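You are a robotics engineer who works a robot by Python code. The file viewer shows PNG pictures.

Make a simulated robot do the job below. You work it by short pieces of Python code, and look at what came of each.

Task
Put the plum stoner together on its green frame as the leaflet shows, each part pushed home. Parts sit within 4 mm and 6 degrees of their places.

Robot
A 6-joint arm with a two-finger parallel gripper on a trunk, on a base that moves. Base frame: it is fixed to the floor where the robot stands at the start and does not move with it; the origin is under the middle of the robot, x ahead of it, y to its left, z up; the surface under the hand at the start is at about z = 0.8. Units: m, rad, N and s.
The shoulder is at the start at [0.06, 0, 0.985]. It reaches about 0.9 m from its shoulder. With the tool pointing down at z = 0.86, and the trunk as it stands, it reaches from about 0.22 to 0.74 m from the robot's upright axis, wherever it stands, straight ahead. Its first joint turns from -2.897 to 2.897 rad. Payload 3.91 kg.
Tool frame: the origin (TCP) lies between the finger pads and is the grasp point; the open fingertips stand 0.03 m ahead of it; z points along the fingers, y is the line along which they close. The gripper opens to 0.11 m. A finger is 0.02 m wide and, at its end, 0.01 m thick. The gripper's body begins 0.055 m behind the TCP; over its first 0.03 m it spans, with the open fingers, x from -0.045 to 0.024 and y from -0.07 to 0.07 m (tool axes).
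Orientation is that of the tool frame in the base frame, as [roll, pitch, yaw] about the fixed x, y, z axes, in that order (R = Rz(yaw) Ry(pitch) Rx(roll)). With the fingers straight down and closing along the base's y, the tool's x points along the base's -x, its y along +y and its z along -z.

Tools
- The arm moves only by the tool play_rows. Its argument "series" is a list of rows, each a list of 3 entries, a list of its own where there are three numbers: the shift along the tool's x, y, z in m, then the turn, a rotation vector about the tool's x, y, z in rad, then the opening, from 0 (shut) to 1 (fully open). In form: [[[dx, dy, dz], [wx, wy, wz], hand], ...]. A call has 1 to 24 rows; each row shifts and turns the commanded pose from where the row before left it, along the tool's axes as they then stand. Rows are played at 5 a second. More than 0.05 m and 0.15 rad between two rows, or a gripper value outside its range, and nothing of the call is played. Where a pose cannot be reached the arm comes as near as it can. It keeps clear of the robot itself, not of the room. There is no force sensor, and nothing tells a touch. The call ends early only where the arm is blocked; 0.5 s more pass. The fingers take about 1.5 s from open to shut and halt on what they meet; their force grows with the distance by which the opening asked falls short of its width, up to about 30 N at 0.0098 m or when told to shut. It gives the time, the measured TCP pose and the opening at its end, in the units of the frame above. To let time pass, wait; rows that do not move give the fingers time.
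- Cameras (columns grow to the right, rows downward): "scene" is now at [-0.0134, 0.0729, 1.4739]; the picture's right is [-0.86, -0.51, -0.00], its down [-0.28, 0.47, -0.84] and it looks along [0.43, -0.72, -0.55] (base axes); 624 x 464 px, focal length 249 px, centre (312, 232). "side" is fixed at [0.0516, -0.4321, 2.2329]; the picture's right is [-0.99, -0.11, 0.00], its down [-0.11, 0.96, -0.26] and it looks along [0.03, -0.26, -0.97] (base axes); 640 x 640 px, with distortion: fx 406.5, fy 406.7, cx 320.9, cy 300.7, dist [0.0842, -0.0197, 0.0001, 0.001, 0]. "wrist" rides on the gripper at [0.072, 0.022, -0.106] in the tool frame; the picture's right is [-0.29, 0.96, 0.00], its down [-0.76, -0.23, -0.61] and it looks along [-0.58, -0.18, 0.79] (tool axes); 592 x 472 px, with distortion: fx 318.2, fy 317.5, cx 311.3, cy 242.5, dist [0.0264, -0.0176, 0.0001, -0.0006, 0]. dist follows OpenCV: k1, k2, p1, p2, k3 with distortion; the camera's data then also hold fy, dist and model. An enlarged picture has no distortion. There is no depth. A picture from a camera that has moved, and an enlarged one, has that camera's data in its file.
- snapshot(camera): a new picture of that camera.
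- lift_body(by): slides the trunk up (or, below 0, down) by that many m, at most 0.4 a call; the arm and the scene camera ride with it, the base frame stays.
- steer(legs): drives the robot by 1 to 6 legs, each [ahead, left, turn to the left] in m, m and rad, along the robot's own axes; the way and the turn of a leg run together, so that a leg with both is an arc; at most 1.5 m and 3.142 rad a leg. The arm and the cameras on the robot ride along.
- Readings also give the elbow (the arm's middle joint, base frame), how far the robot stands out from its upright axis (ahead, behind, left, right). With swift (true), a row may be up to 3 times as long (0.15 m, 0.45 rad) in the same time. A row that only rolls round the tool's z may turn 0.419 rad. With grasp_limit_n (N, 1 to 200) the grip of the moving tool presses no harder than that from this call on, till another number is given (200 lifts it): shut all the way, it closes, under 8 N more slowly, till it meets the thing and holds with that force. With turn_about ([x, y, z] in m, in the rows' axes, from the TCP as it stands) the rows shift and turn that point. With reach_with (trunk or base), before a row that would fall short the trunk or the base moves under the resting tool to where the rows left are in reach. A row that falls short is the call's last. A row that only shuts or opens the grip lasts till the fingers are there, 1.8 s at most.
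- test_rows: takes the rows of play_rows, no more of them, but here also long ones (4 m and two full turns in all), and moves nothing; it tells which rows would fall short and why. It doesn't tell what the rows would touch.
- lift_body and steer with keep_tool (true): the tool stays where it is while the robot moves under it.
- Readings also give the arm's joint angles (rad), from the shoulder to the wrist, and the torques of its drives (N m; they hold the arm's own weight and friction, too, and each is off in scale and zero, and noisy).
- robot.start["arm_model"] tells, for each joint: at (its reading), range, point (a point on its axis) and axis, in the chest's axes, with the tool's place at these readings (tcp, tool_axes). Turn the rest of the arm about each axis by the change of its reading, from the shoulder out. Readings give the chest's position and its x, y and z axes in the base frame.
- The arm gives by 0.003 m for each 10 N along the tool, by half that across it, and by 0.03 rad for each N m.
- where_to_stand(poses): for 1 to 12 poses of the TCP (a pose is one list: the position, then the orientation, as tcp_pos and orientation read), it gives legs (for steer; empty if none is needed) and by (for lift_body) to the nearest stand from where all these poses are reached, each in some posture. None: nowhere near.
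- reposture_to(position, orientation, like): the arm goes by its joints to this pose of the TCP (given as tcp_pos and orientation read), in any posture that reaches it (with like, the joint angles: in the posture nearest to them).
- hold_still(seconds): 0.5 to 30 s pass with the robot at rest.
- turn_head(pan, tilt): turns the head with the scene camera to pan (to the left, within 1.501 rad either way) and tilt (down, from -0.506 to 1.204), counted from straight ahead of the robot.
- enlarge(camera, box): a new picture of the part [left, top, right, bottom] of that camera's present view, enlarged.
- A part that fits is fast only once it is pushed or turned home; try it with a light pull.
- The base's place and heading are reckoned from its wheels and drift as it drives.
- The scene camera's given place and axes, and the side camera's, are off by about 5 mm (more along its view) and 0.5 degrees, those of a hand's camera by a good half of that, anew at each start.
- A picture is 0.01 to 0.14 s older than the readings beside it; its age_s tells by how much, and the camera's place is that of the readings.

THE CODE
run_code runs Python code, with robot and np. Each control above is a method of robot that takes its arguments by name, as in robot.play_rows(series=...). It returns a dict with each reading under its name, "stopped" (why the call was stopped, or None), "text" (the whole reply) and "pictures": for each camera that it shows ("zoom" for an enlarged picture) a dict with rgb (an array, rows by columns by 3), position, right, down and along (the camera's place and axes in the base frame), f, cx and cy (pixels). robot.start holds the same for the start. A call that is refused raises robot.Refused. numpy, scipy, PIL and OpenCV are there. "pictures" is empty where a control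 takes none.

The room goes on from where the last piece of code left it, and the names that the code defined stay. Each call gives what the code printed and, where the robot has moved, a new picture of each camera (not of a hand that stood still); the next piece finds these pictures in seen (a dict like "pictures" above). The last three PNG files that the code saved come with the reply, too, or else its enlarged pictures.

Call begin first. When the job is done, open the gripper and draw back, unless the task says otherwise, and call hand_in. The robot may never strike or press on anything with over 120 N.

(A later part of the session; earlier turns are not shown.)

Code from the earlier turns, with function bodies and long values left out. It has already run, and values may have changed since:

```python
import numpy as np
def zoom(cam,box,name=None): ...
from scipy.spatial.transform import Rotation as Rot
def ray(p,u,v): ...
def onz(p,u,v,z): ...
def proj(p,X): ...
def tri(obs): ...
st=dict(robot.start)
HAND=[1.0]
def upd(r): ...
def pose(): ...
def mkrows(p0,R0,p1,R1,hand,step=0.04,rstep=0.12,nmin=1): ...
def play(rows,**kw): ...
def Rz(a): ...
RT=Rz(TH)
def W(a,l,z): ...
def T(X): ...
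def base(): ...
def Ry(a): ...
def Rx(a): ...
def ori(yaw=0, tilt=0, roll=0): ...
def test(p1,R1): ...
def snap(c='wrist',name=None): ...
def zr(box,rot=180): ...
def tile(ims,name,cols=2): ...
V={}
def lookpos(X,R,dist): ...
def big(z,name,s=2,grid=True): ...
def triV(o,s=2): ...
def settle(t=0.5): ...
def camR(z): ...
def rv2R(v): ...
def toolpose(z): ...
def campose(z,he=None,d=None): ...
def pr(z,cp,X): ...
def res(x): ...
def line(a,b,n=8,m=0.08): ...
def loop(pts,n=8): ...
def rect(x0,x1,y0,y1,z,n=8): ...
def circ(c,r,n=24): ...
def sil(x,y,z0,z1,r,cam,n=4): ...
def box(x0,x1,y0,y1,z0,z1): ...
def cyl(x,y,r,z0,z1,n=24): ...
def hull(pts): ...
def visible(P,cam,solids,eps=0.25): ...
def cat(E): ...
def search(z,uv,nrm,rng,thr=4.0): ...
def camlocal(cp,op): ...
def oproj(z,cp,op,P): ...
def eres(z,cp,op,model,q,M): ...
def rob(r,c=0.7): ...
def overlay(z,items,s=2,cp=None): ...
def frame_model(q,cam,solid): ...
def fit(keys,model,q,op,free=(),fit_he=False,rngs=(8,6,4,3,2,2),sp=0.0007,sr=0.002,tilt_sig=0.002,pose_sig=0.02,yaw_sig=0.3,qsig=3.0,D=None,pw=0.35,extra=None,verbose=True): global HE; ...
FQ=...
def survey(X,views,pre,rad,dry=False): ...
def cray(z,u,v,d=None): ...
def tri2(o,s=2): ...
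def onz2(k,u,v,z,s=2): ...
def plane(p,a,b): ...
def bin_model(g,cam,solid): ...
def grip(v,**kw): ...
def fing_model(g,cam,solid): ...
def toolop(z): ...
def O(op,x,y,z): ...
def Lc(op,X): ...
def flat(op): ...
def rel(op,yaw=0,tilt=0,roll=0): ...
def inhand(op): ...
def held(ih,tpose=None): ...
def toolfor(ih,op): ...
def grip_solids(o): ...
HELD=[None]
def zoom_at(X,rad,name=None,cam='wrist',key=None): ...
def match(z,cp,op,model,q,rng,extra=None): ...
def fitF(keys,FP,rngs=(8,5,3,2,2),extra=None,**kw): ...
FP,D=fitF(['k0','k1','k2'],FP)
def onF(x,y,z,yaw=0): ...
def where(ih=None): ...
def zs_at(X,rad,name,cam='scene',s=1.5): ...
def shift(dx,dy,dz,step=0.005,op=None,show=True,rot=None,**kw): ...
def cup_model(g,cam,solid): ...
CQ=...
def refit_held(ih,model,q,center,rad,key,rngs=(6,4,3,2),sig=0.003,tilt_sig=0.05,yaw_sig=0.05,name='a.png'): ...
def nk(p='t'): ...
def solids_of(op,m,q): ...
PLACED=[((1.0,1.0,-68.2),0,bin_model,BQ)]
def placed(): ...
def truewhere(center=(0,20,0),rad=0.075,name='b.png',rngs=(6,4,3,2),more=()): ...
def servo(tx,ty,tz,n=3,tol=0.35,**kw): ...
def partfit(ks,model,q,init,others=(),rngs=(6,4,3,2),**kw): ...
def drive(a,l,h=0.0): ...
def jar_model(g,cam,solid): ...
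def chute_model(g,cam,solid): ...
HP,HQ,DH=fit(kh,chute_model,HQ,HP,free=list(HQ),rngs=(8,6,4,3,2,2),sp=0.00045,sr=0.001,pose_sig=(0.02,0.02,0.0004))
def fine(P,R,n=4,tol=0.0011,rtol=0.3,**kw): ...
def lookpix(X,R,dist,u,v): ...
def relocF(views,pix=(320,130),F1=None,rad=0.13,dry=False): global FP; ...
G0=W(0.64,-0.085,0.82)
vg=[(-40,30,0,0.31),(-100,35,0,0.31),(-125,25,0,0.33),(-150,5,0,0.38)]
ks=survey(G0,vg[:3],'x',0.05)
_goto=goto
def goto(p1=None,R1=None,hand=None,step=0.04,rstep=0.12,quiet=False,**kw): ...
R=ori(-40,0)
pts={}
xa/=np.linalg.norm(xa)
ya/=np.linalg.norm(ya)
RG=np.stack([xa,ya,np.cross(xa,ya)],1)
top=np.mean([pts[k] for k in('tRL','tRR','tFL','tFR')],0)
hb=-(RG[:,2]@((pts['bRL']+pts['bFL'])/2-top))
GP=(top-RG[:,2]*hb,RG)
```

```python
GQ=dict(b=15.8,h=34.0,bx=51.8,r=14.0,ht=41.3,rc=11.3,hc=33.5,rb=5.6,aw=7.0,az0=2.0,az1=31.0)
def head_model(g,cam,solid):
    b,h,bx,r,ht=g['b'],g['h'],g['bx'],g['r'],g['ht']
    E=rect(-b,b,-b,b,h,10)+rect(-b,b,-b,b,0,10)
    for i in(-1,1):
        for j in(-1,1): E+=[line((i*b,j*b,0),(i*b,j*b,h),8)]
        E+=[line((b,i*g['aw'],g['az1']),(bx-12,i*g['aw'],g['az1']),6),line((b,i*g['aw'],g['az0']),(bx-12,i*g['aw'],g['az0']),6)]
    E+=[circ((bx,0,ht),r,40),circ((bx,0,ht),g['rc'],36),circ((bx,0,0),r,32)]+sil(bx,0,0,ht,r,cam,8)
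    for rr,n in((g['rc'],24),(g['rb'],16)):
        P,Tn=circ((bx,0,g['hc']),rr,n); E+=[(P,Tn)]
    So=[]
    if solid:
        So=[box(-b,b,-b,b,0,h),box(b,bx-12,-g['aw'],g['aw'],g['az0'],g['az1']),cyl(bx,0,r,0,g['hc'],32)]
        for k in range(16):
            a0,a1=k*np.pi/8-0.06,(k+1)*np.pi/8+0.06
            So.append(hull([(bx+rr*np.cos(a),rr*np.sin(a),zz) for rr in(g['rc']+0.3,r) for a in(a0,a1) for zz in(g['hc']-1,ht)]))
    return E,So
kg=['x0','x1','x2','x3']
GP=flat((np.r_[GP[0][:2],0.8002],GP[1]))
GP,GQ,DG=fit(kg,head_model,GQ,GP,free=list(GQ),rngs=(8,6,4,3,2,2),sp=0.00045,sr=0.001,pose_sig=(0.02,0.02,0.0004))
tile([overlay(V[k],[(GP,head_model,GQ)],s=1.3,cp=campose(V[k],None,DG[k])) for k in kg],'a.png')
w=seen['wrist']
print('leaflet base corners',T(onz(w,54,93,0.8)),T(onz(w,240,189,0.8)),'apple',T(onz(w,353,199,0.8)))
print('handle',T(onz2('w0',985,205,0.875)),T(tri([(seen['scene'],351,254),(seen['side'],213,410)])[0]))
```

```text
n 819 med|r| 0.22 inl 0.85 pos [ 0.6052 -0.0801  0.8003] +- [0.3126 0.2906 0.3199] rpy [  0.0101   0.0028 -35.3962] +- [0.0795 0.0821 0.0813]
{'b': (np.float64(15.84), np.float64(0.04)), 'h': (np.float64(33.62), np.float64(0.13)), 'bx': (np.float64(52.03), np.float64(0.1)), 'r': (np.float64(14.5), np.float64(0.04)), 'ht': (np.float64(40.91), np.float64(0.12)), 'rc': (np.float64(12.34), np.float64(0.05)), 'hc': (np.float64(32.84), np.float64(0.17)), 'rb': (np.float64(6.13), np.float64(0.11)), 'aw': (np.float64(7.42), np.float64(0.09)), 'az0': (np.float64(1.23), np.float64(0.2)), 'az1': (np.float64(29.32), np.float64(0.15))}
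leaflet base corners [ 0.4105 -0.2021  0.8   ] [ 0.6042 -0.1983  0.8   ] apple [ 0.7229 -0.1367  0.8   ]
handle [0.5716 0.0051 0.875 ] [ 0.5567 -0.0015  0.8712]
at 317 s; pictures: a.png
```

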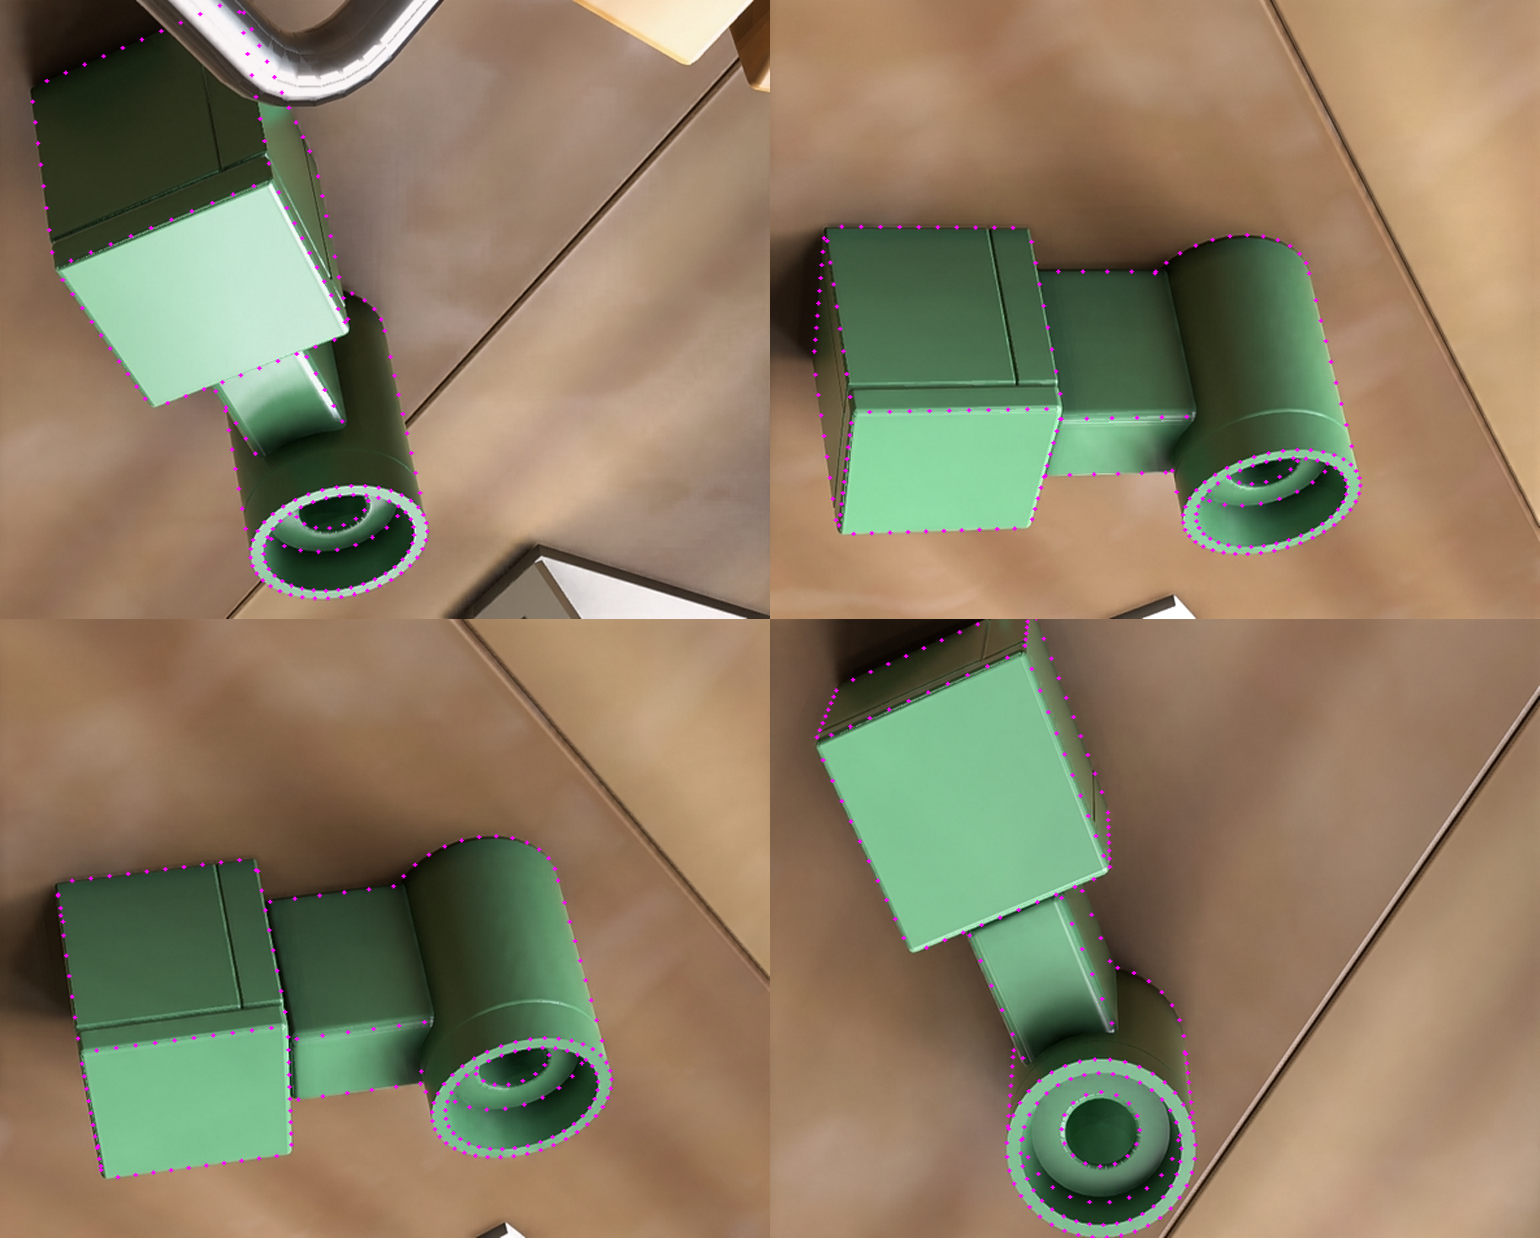

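```python
GP=flat(GP)
goto(W(0.58,-0.03,1.12),ori(-30,0)); goto(W(0.58,-0.03,1.12),ori(60,0),hand=0.5); goto(W(0.59,-0.04,1.12),ori(144.6,0))
Rg=rel(GP,180,0); tip=O(GP,1,0,8); Pg=tip-Rg[:,2]*0.03
goto(Pg+[0,0,0.2],Rg); goto(Pg+[0,0,0.06],Rg); fine(Pg+[0,0,0.055],Rg)
z=zoom_at(O(GP,20,0,25),0.05,key='x4')
GP,_,DG=fit(kg+['x4'],head_model,GQ,GP,rngs=(6,4,3,2),sp=0.00045,sr=0.001,pose_sig=(0.02,0.02,0.0004)); GP=flat(GP); print(DG['x4']*1000)
Rg=rel(GP,180,0); tip=O(GP,1,0,8); Pg=tip-Rg[:,2]*0.03
goto(Pg,Rg,step=0.012); fine(Pg,Rg)
z=zoom_at(O(GP,25,0,25),0.05,key='x5'); overlay(z,[(GP,head_model,GQ)],s=1.5).save('a.png'); print(st['joint angles'])
```

```text
at [ 0.5824 -0.0301  1.1216] err [ 2.4 -0.1  1.6] rot [-0.55  0.25 -0.23] open 0.1097
at [ 0.5785 -0.0291  1.1189] err [-1.5  0.9 -1.1] rot [0.17 0.07 0.08] open 0.0554
at [ 0.5897 -0.0405  1.1203] err [-0.3 -0.5  0.3] rot [ 0.03 -0.02 -0.24] open 0.0554
at [ 0.6066 -0.0791  1.0396] err [0.6 1.5 1.3] rot [ 0.12 -0.09  0.04] open 0.0554
at [ 0.6044 -0.0797  0.8967] err [-1.6  1.  -1.6] rot [ 0.12 -0.09  0.04] open 0.0554
fine [ 0.6073 -0.0815  0.8932] err [ 1.3 -0.9 -0.1] [ 0.01  0.07 -0.36]
n 1024 med|r| 0.22 inl 0.83 pos [ 0.6052 -0.0799  0.8003] +- [0.2311 0.2314 0.2102] rpy [  0.017   -0.0049 -35.3744] +- [0.0634 0.0721 0.0613]
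[-0.2595 -0.5576  0.176  -0.0213  0.103  -0.1701]
at [ 0.6055 -0.08    0.8378] err [-0.5  0.4 -0.5] rot [-0.04  0.1   0.08] open 0.0554
fine [ 0.6055 -0.08    0.838 ] err [-0.5  0.4 -0.3] [-0.04  0.1   0.08]
[0.082, 0.913, 0.0, 1.162, 0.0, 1.068, -2.606]
at 333 s; pictures: scene, wrist, side, a.png
```

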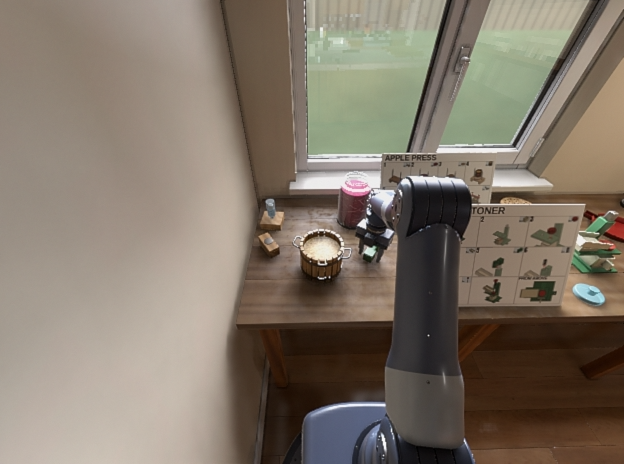

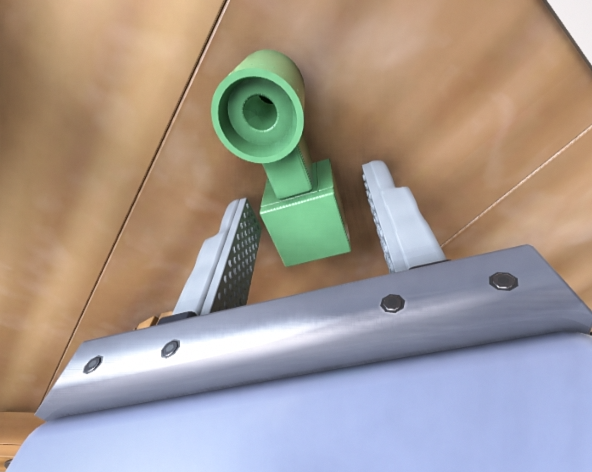

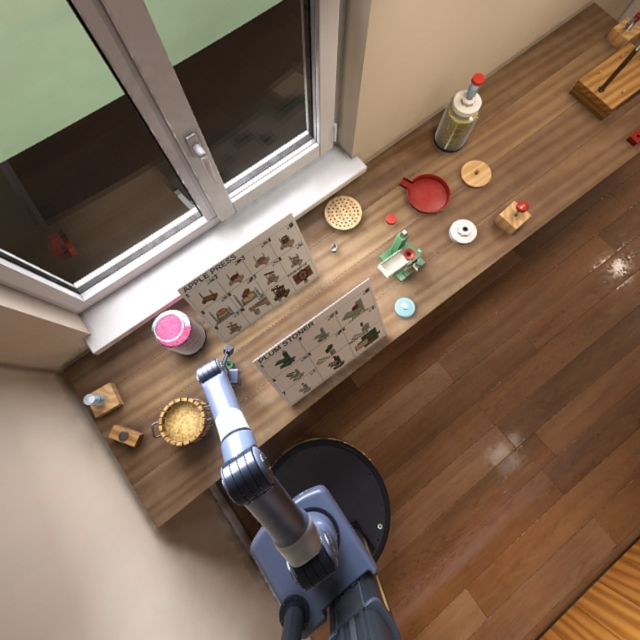

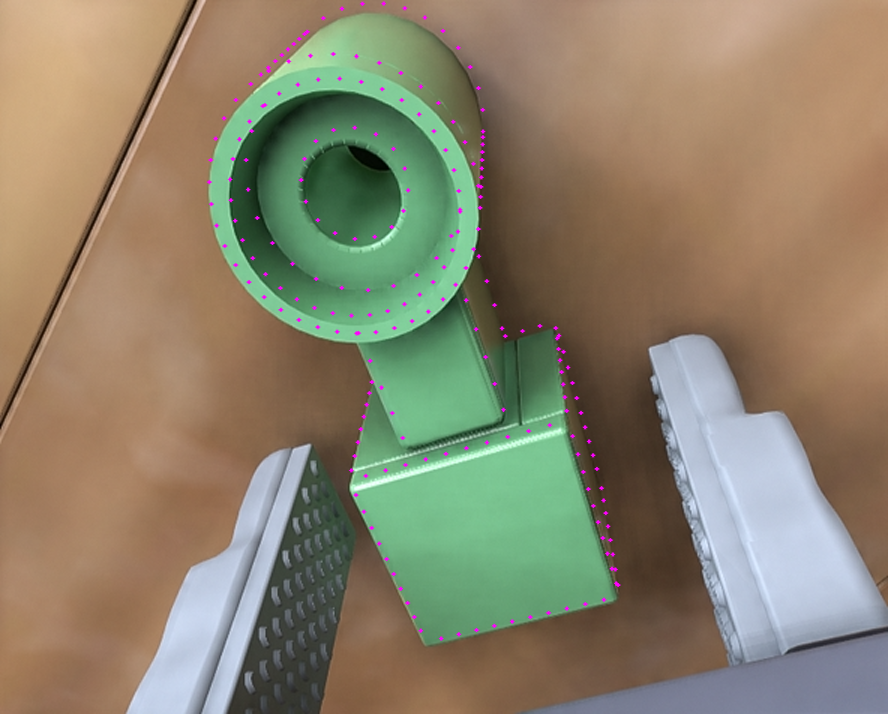

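```python
grip(0.0); settle()
IH=inhand(GP); print(IH[0]*1000); IH=(IH[0]*[1,0,1]+[-0.001,0,0],IH[1]); HELD[0]=(IH,head_model,GQ)
p,R=pose(); goto(p+[0,0,0.05],R,step=0.02); settle()
IH=refit_held(IH,head_model,GQ,(25,0,25),0.05,'x6',rngs=(10,6,4,3,2),sig=0.002,tilt_sig=0.01,yaw_sig=0.01); HELD[0]=(IH,head_model,GQ)
```

```text
opening 0.0319
[ 0.2418  0.24   37.8839]
at [ 0.6056 -0.0824  0.8892] err [ 0.4 -2.9  1. ] rot [0. 0. 0.] open 0.0319
n 192 med|r| 0.28 inl 0.79 pos [ 0.6036 -0.0813  0.851 ] +- [0.1372 0.1108 0.2002] rpy [ -0.0869   0.0221 -34.9364] +- [0.1447 0.1911 0.1422]
in hand [-1.548  -0.1593 37.6361] was [-0.7582  0.     37.8839] turn (part axes) [-0.0026  0.0474  0.4033]
at 336 s; pictures: scene, wrist, side, a.png
```

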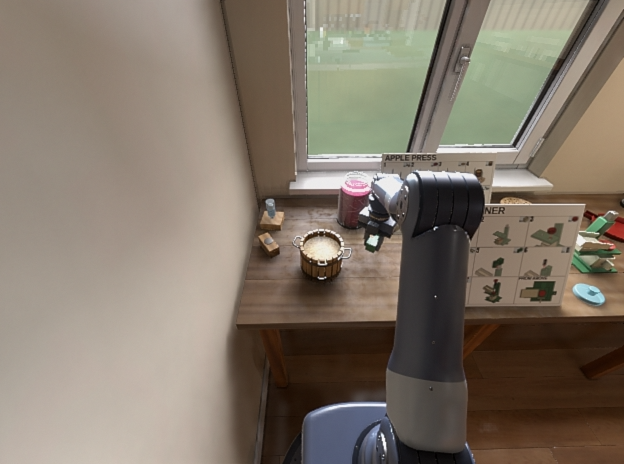

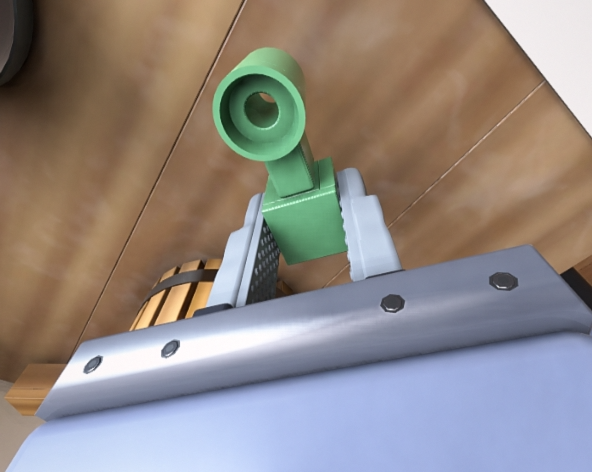

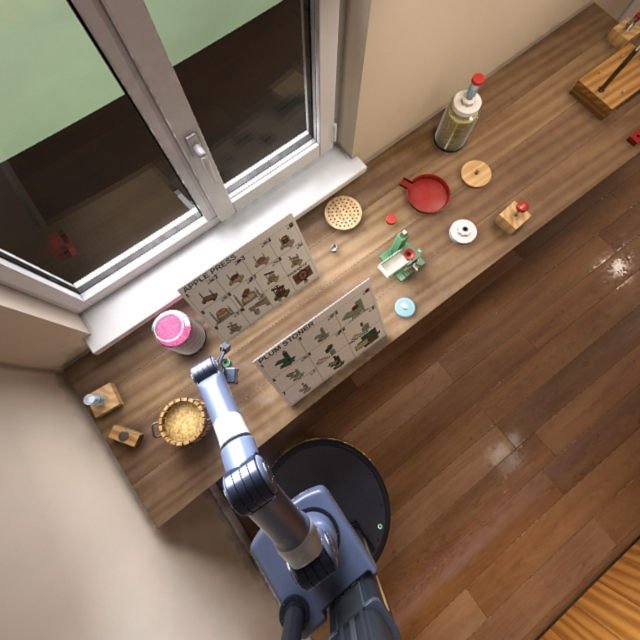

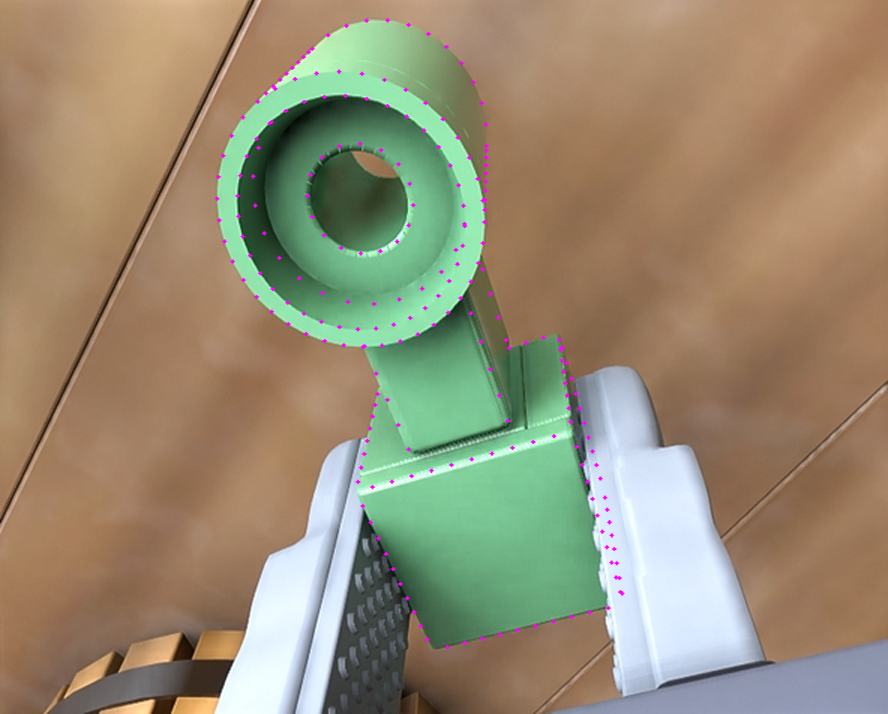

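```python
p,R=pose(); goto(W(0.60,-0.06,1.02),R); goto(W(0.55,-0.03,1.18),R); goto(W(0.50,-0.03,1.18),ori(70,0)); goto(W(0.47,-0.04,1.19),ori(0,0))
drive(0.0,-0.80)
vv=[(0,12,0.38),(50,10,0.36),(-40,5,0.37)]
relocF(vv,pix=(420,90),F1=O(FP,20,10,20),dry=True)
ks=relocF(vv,pix=(420,90),F1=O(FP,20,10,20))
TX=FQ['tx']
P,R=toolfor(IH,onF(TX,0,150,180)); goto(P,R)
P,R=toolfor(IH,onF(TX,0,110,180)); goto(P,R,step=0.02); fine(P,R); where(); truewhere(center=(10,10,20),rad=0.11); print(st['joint angles'])
zs_at(O(FP,30,0,80),0.10,'c.png');
```

```text
at [ 0.601  -0.0605  1.0195] err [ 1.  -0.5 -0.5] rot [0. 0. 0.] open 0.0319
at [ 0.5467 -0.0305  1.1789] err [-3.3 -0.5 -1.1] rot [0. 0. 0.] open 0.0319
at [ 0.5008 -0.0286  1.1799] err [ 0.8  1.4 -0.1] rot [ 0.13 -0.14  0.22] open 0.0319
at [ 0.4701 -0.0391  1.1907] err [0.1 0.9 0.7] rot [-0.03 -0.    0.08] open 0.0319
base [ 0.001  -0.8107  0.009 ] tcp [ 0.4722 -0.8086  1.1902]
[ 0.5195 -0.929   1.1337] [ 0.427  -0.907   1.2224]
[ 0.6387 -0.9382  1.119 ] [ 0.5645 -0.9925  1.2109]
[ 0.4967 -0.8703  1.133 ] [ 0.4488 -0.8014  1.2323]
n 377 med|r| 0.30 inl 0.83 pos [ 0.5868 -0.8317  0.8764] +- [0.3367 0.3273 0.3414] rpy [0.014  0.0039 1.4418] +- [0.05   0.0519 0.1311]
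at [ 0.6387 -0.8307  1.0635] err [ 1.7 -0.3 -0.6] rot [ 0.12 -0.16  0.22] open 0.0319
at [ 0.6378 -0.8322  1.0265] err [ 0.8 -1.8  2.4] rot [ 0.12 -0.16  0.05] open 0.0319
fine [ 0.6365 -0.8298  1.025 ] err [-0.5  0.6  0.9] [0.06 0.13 0.22]
part in frame [ 51.23   0.65 110.94] [  -0.06   -0.12 -179.78]
seen: part in frame [ 50.65   0.62 110.69] [  -0.06   -0.16 -179.82]  corr [0.42 0.22 0.24]
[0.049, 0.799, 0.0, 0.771, 0.005, 1.569, -0.061]
at 364 s; pictures: scene, wrist, side, a.png, b.png, c.png
```

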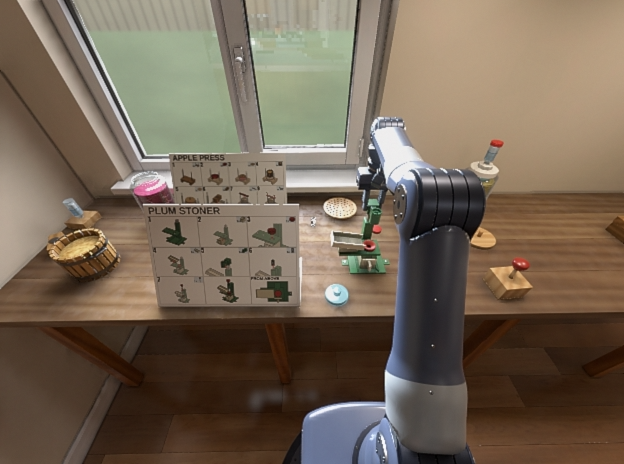

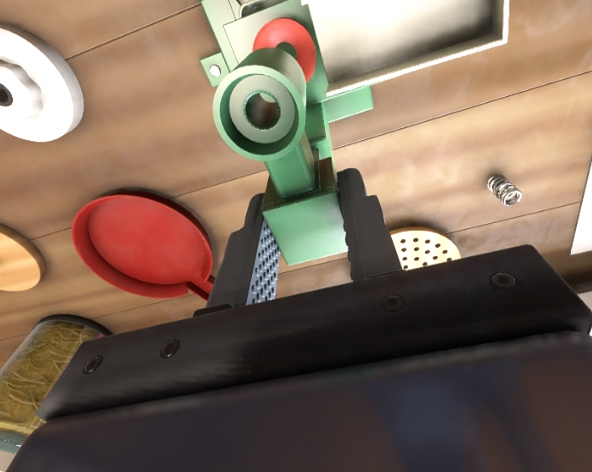

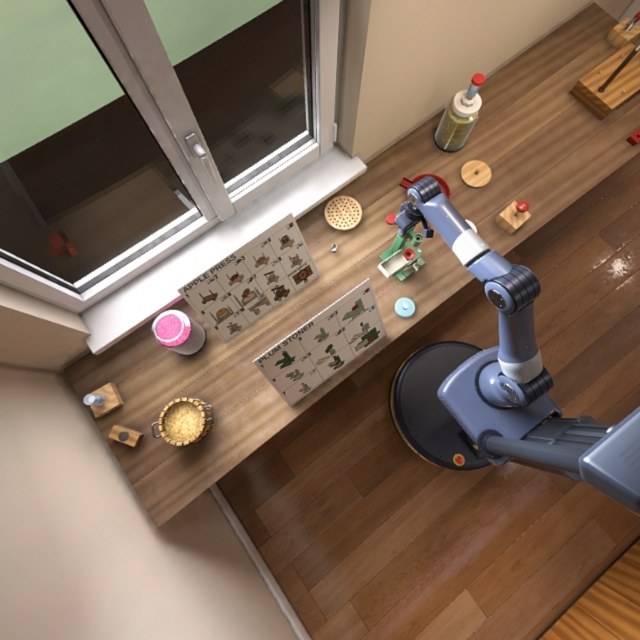

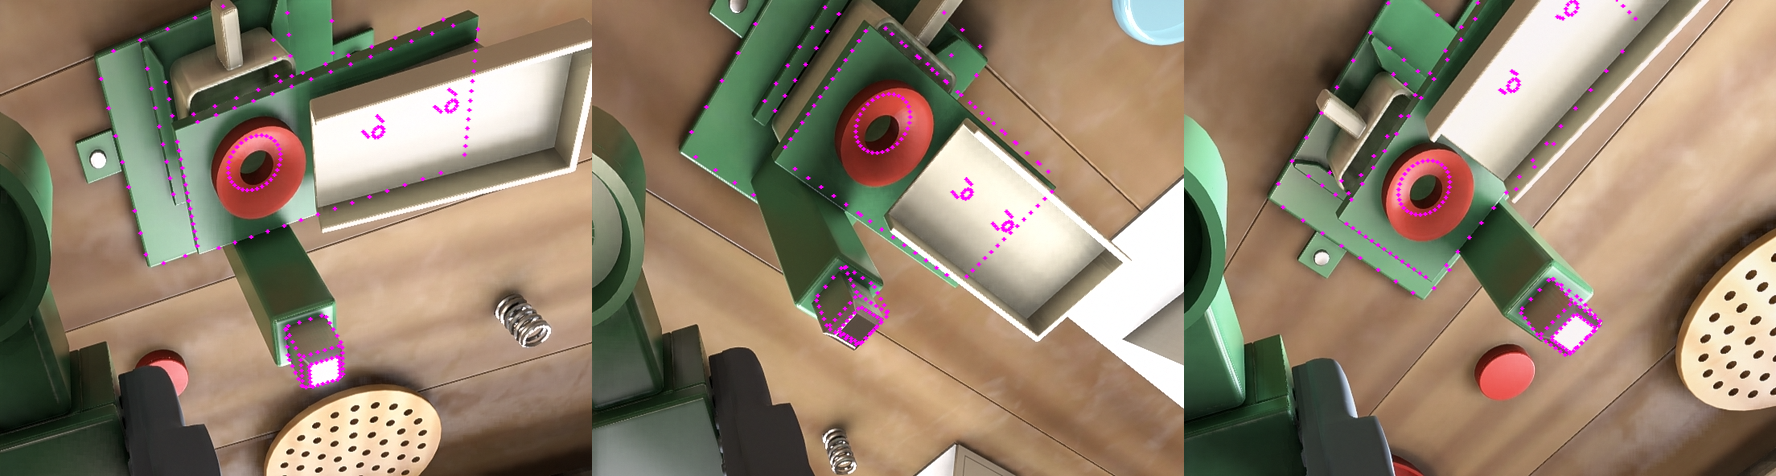

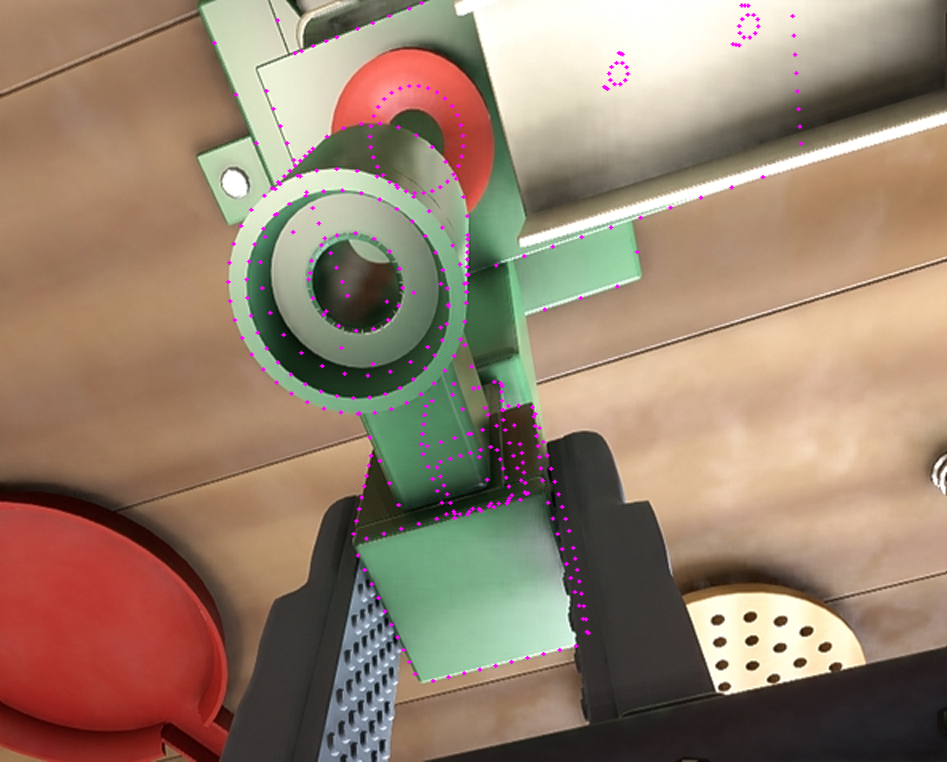

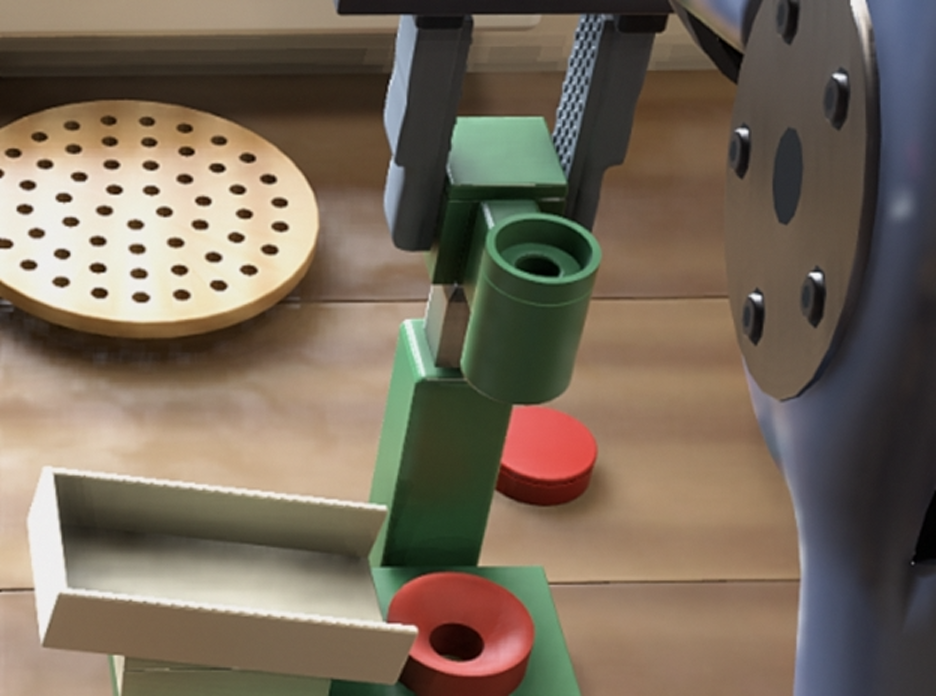

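```python
def xf(E,So,p,yaw):
    R=Rz(np.radians(yaw));p=np.array(p,float)
    return [(P@R.T+p,Tn@R.T) for P,Tn in E],[(N@R.T,b+(N@R.T)@p) for N,b in So]
frame0=frame_model
ASM=[((0,0,-9.5),0,cup_model,CQ),((-0.1,69.7,0),-90,chute_model,HQ)]
def frame_model(q,cam,solid):
    E,So=frame0(q,cam,solid)
    for p,y,m,qq in ASM:
        c=Rz(np.radians(y)).T@(cam-np.array(p)); e,s=xf(*m(qq,c,solid),p,y); E=E+e; So=So+s
    return E,So
PLACED=PLACED[:1]
FP,D=fitF(ks,FP,rngs=(5,3,2,2),extra=placed())
tile([overlay(V[k],[(FP,frame_model,FQ)],s=1,cp=campose(V[k],None,D[k])) for k in ks],'a.png',3)
tw=dict(center=(10,10,20),rad=0.11)
x,e=servo(TX,0,104,**tw)
```

```text
n 938 med|r| 0.40 inl 0.76 pos [ 0.587  -0.8318  0.8768] +- [0.3182 0.3119 0.3043] rpy [0.0146 0.015  1.3702] +- [0.0489 0.0494 0.0807]
seen: part in frame [ 50.62   0.81 109.98] [  -0.07   -0.14 -179.75]  corr [ 0.57  0.22 -0.1 ]
seen: part in frame [ 51.52   0.59 104.06] [  -0.09   -0.1  -179.73]  corr [-0.67 -0.91 -0.18]
seen: part in frame [ 52.74  -1.13 103.59] [  -0.09   -0.11 -179.73]  corr [ 0.24  0.14 -0.12]
seen: part in frame [ 51.34   0.57 104.12] [  -0.04   -0.04 -179.73]  corr [-1.06 -1.16 -0.07]
at 367 s; pictures: scene, wrist, side, a.png, b.png
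```

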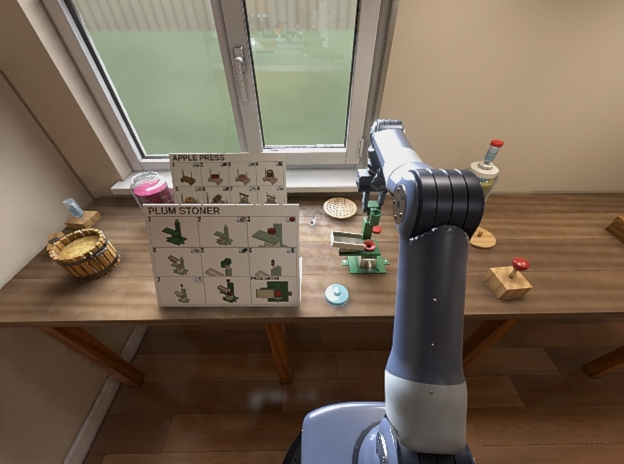

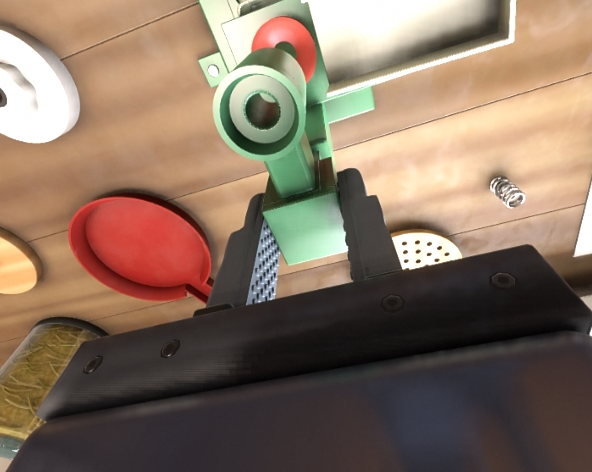

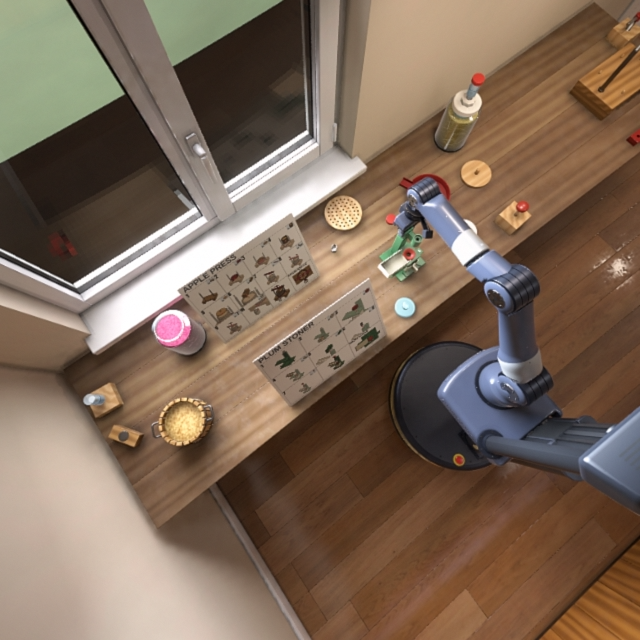

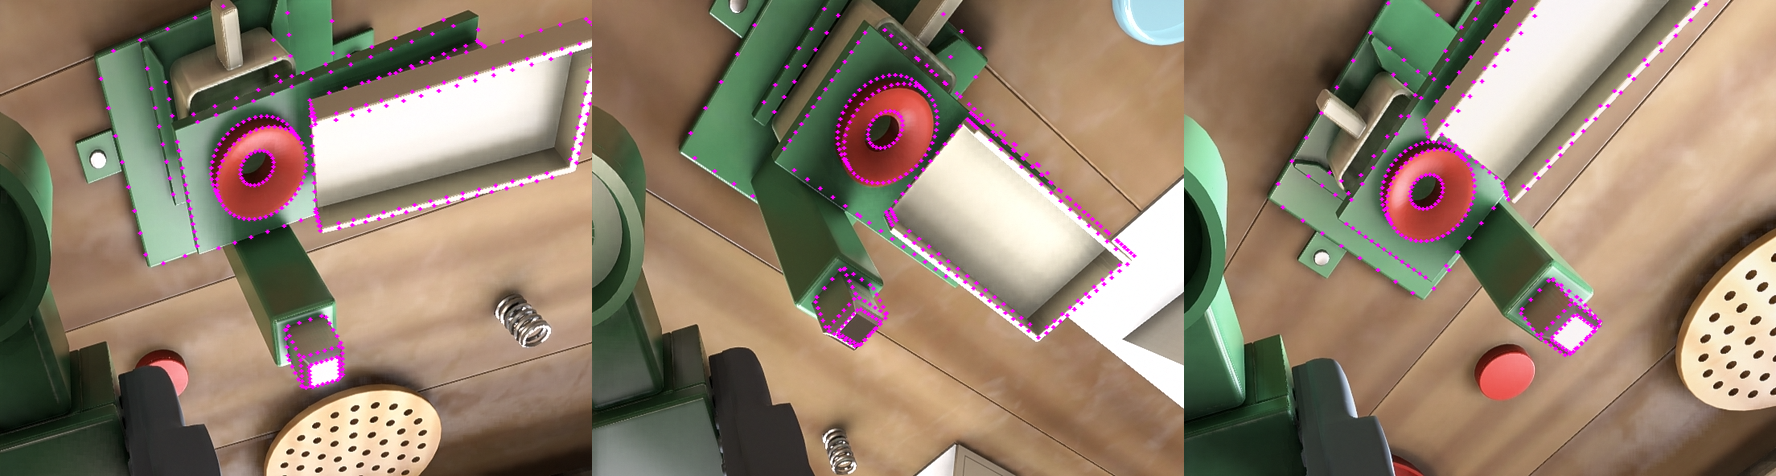

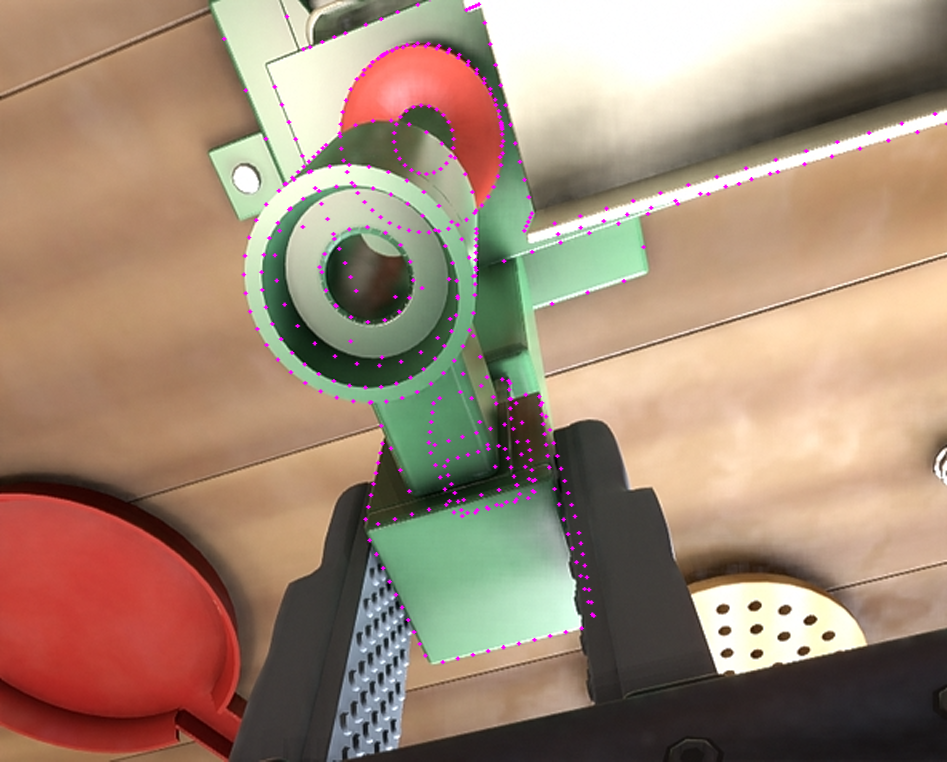

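```python
def descend(txy,zend,step,tw,x,tq_lim=3.0,nmax=20,gain=0.4):
    tq0=st['joint torques'][1]; print('tq0',tq0)
    for i in range(nmax):
        d=np.array(txy)-x[:2]; d=np.where(np.abs(d)>0.5,gain*d,0)
        dz=-min(step,max(1.0,x[2]-zend))
        shift(d[0],d[1],dz,show=False); x2,e=truewhere(**tw); print('      tq',st['joint torques'])
        blocked=st['joint torques'][1]>tq0+tq_lim
        x=x2
        if blocked: print('resistance'); break
        if x[2]<zend+0.3: break
    return x
x=descend((TX,0),74,3.0,tw,x)
```

```text
tq0 -19.52
seen: part in frame [ 51.78   0.92 101.41] [  -0.07   -0.12 -179.71]  corr [-0.88 -0.26  0.07]
      tq [1.42, -19.89, -0.5, -7.07, -0.1, -0.03, -0.03]
seen: part in frame [51.21 -0.42 97.31] [  -0.09    0.01 -179.73]  corr [-0.71 -0.61  0.08]
      tq [1.6, -20.2, -0.17, -7.4, -0.07, 0.0, -0.02]
seen: part in frame [51.35 -0.54 95.55] [  -0.2    -0.05 -179.71]  corr [-1.05 -0.69 -0.14]
      tq [1.61, -19.28, -0.19, -7.18, -0.41, 0.18, 0.07]
seen: part in frame [51.48 -0.46 92.  ] [  -0.05   -0.16 -179.76]  corr [-0.58 -0.35 -0.09]
      tq [0.9, -20.36, 0.08, -6.63, -0.11, -0.02, 0.02]
seen: part in frame [51.85  0.01 90.01] [  -0.04    0.07 -179.74]  corr [-0.4  -0.81  0.3 ]
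      tq [-0.28, -19.37, 0.23, -5.18, 0.0, 0.68, 0.04]
seen: part in frame [52.02  0.   86.74] [  -0.02   -0.07 -179.7 ]  corr [-1.11 -0.86  0.28]
      tq [0.67, -18.01, -0.36, -5.88, 0.2, 0.28, -0.04]
seen: part in frame [51.82 -0.   85.09] [  -0.02   -0.01 -179.75]  corr [-0.87 -0.82 -0.43]
      tq [0.4, -17.93, -0.21, -5.56, 0.21, 0.05, -0.05]
seen: part in frame [52.   -0.02 82.57] [   0.03   -0.05 -179.72]  corr [-0.88 -0.41  0.28]
      tq [0.39, -17.1, -0.07, -4.89, 0.19, 0.03, -0.04]
seen: part in frame [51.94 -0.16 81.18] [  -0.06    0.15 -179.77]  corr [-1.43 -0.5  -0.12]
      tq [0.04, -14.13, -0.27, -2.98, 0.22, 0.14, -0.02]
resistance
at 372 s; pictures: scene, wrist, side, b.png
```

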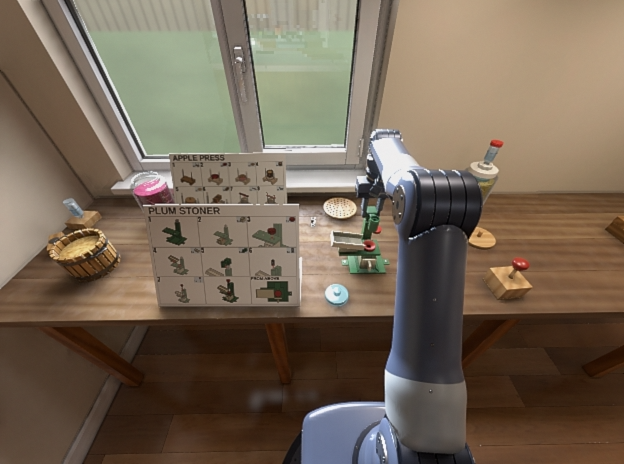

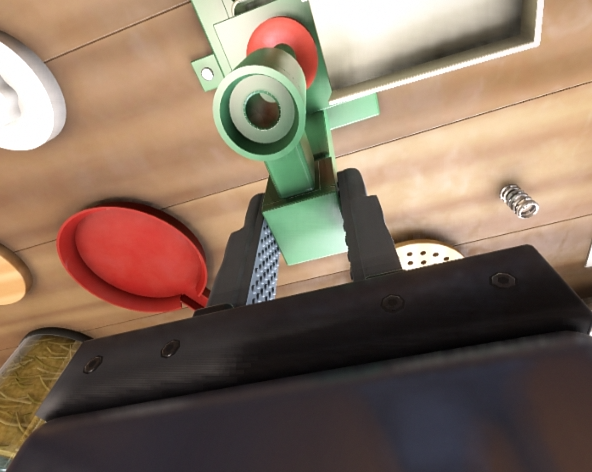

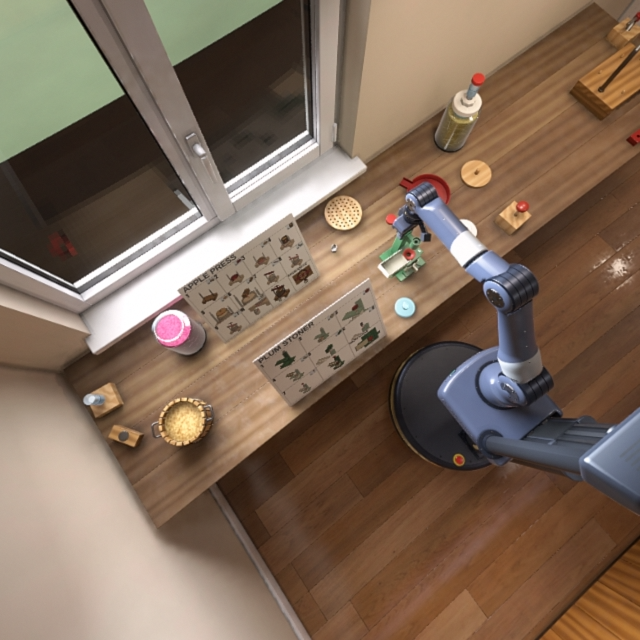

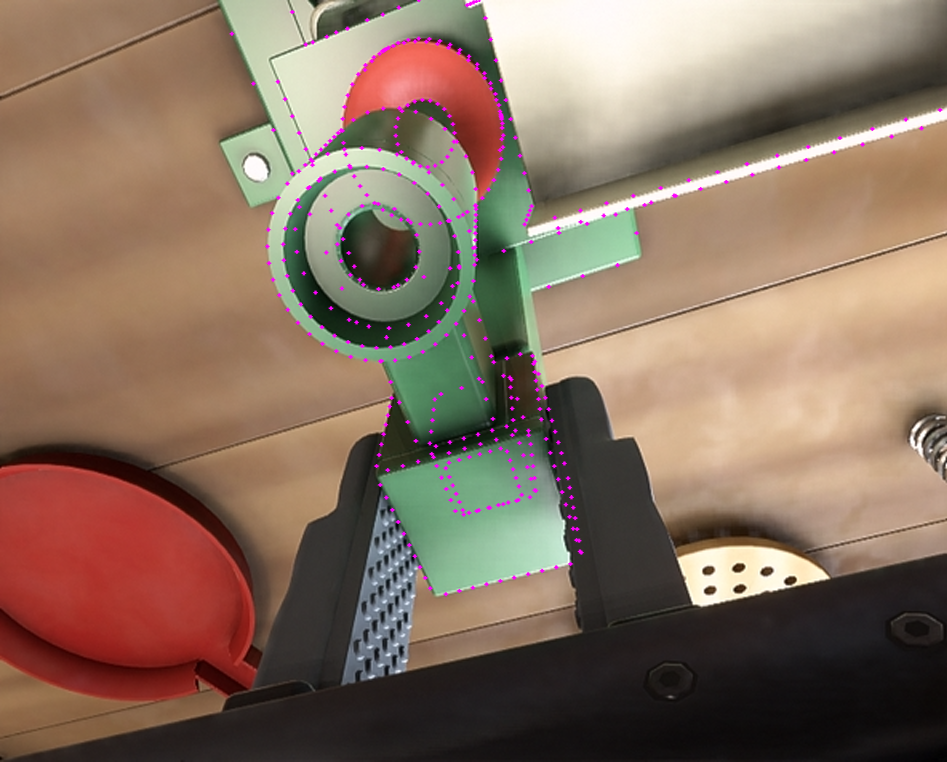

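```python
for i in range(9):
    shift(0,0,-2.0,show=False); x2,e=truewhere(**tw); print('      tq',st['joint torques'])
    x=x2
    if st['joint torques'][1]>-19.5+14: break
zs_at(O(FP,30,0,80),0.08,'c.png');
```

```text
seen: part in frame [51.96 -0.15 80.89] [  -0.06    0.17 -179.77]  corr [-1.38 -0.55 -0.13]
      tq [0.18, -14.48, 0.2, -2.9, 0.21, 0.17, -0.07]
seen: part in frame [51.89 -0.05 78.86] [   0.02    0.15 -179.78]  corr [-0.85 -0.27 -0.41]
      tq [0.08, -13.74, -0.54, -3.04, 0.17, 0.24, -0.05]
seen: part in frame [51.89 -0.08 75.98] [  -0.03    0.15 -179.78]  corr [-0.67 -1.29 -0.39]
      tq [0.4, -14.19, -0.37, -3.43, 0.17, 0.08, -0.04]
seen: part in frame [52.   -0.09 73.59] [  -0.18    0.14 -179.72]  corr [-0.6  -0.95 -0.09]
      tq [1.63, -14.21, -0.34, -3.3, -0.07, 0.1, -0.01]
seen: part in frame [52.04 -0.16 72.74] [  -0.19    0.1  -179.71]  corr [-1.11 -0.51 -0.08]
      tq [1.29, -13.53, -0.33, -3.08, -0.33, 0.25, -0.02]
seen: part in frame [52.07 -0.16 72.72] [  -0.12    0.12 -179.72]  corr [-1.08 -0.43 -0.08]
      tq [1.35, -10.9, 0.05, -1.6, -0.26, -0.04, 0.04]
seen: part in frame [51.94 -0.06 73.03] [   0.11    0.24 -179.76]  corr [-1.13 -0.8  -0.11]
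      tq [0.01, -8.9, -0.16, -0.14, 0.18, 0.02, 0.01]
seen: part in frame [51.95 -0.01 73.06] [   0.18    0.24 -179.76]  corr [-1.12 -0.71 -0.08]
      tq [0.32, -6.49, 0.12, 0.99, 0.15, 0.12, 0.02]
seen: part in frame [51.97 -0.01 73.01] [   0.18    0.24 -179.76]  corr [-1.08 -0.73 -0.09]
      tq [0.42, -4.13, -0.2, 2.25, 0.15, 0.04, -0.04]
at 376 s; pictures: scene, wrist, side, b.png, c.png
```

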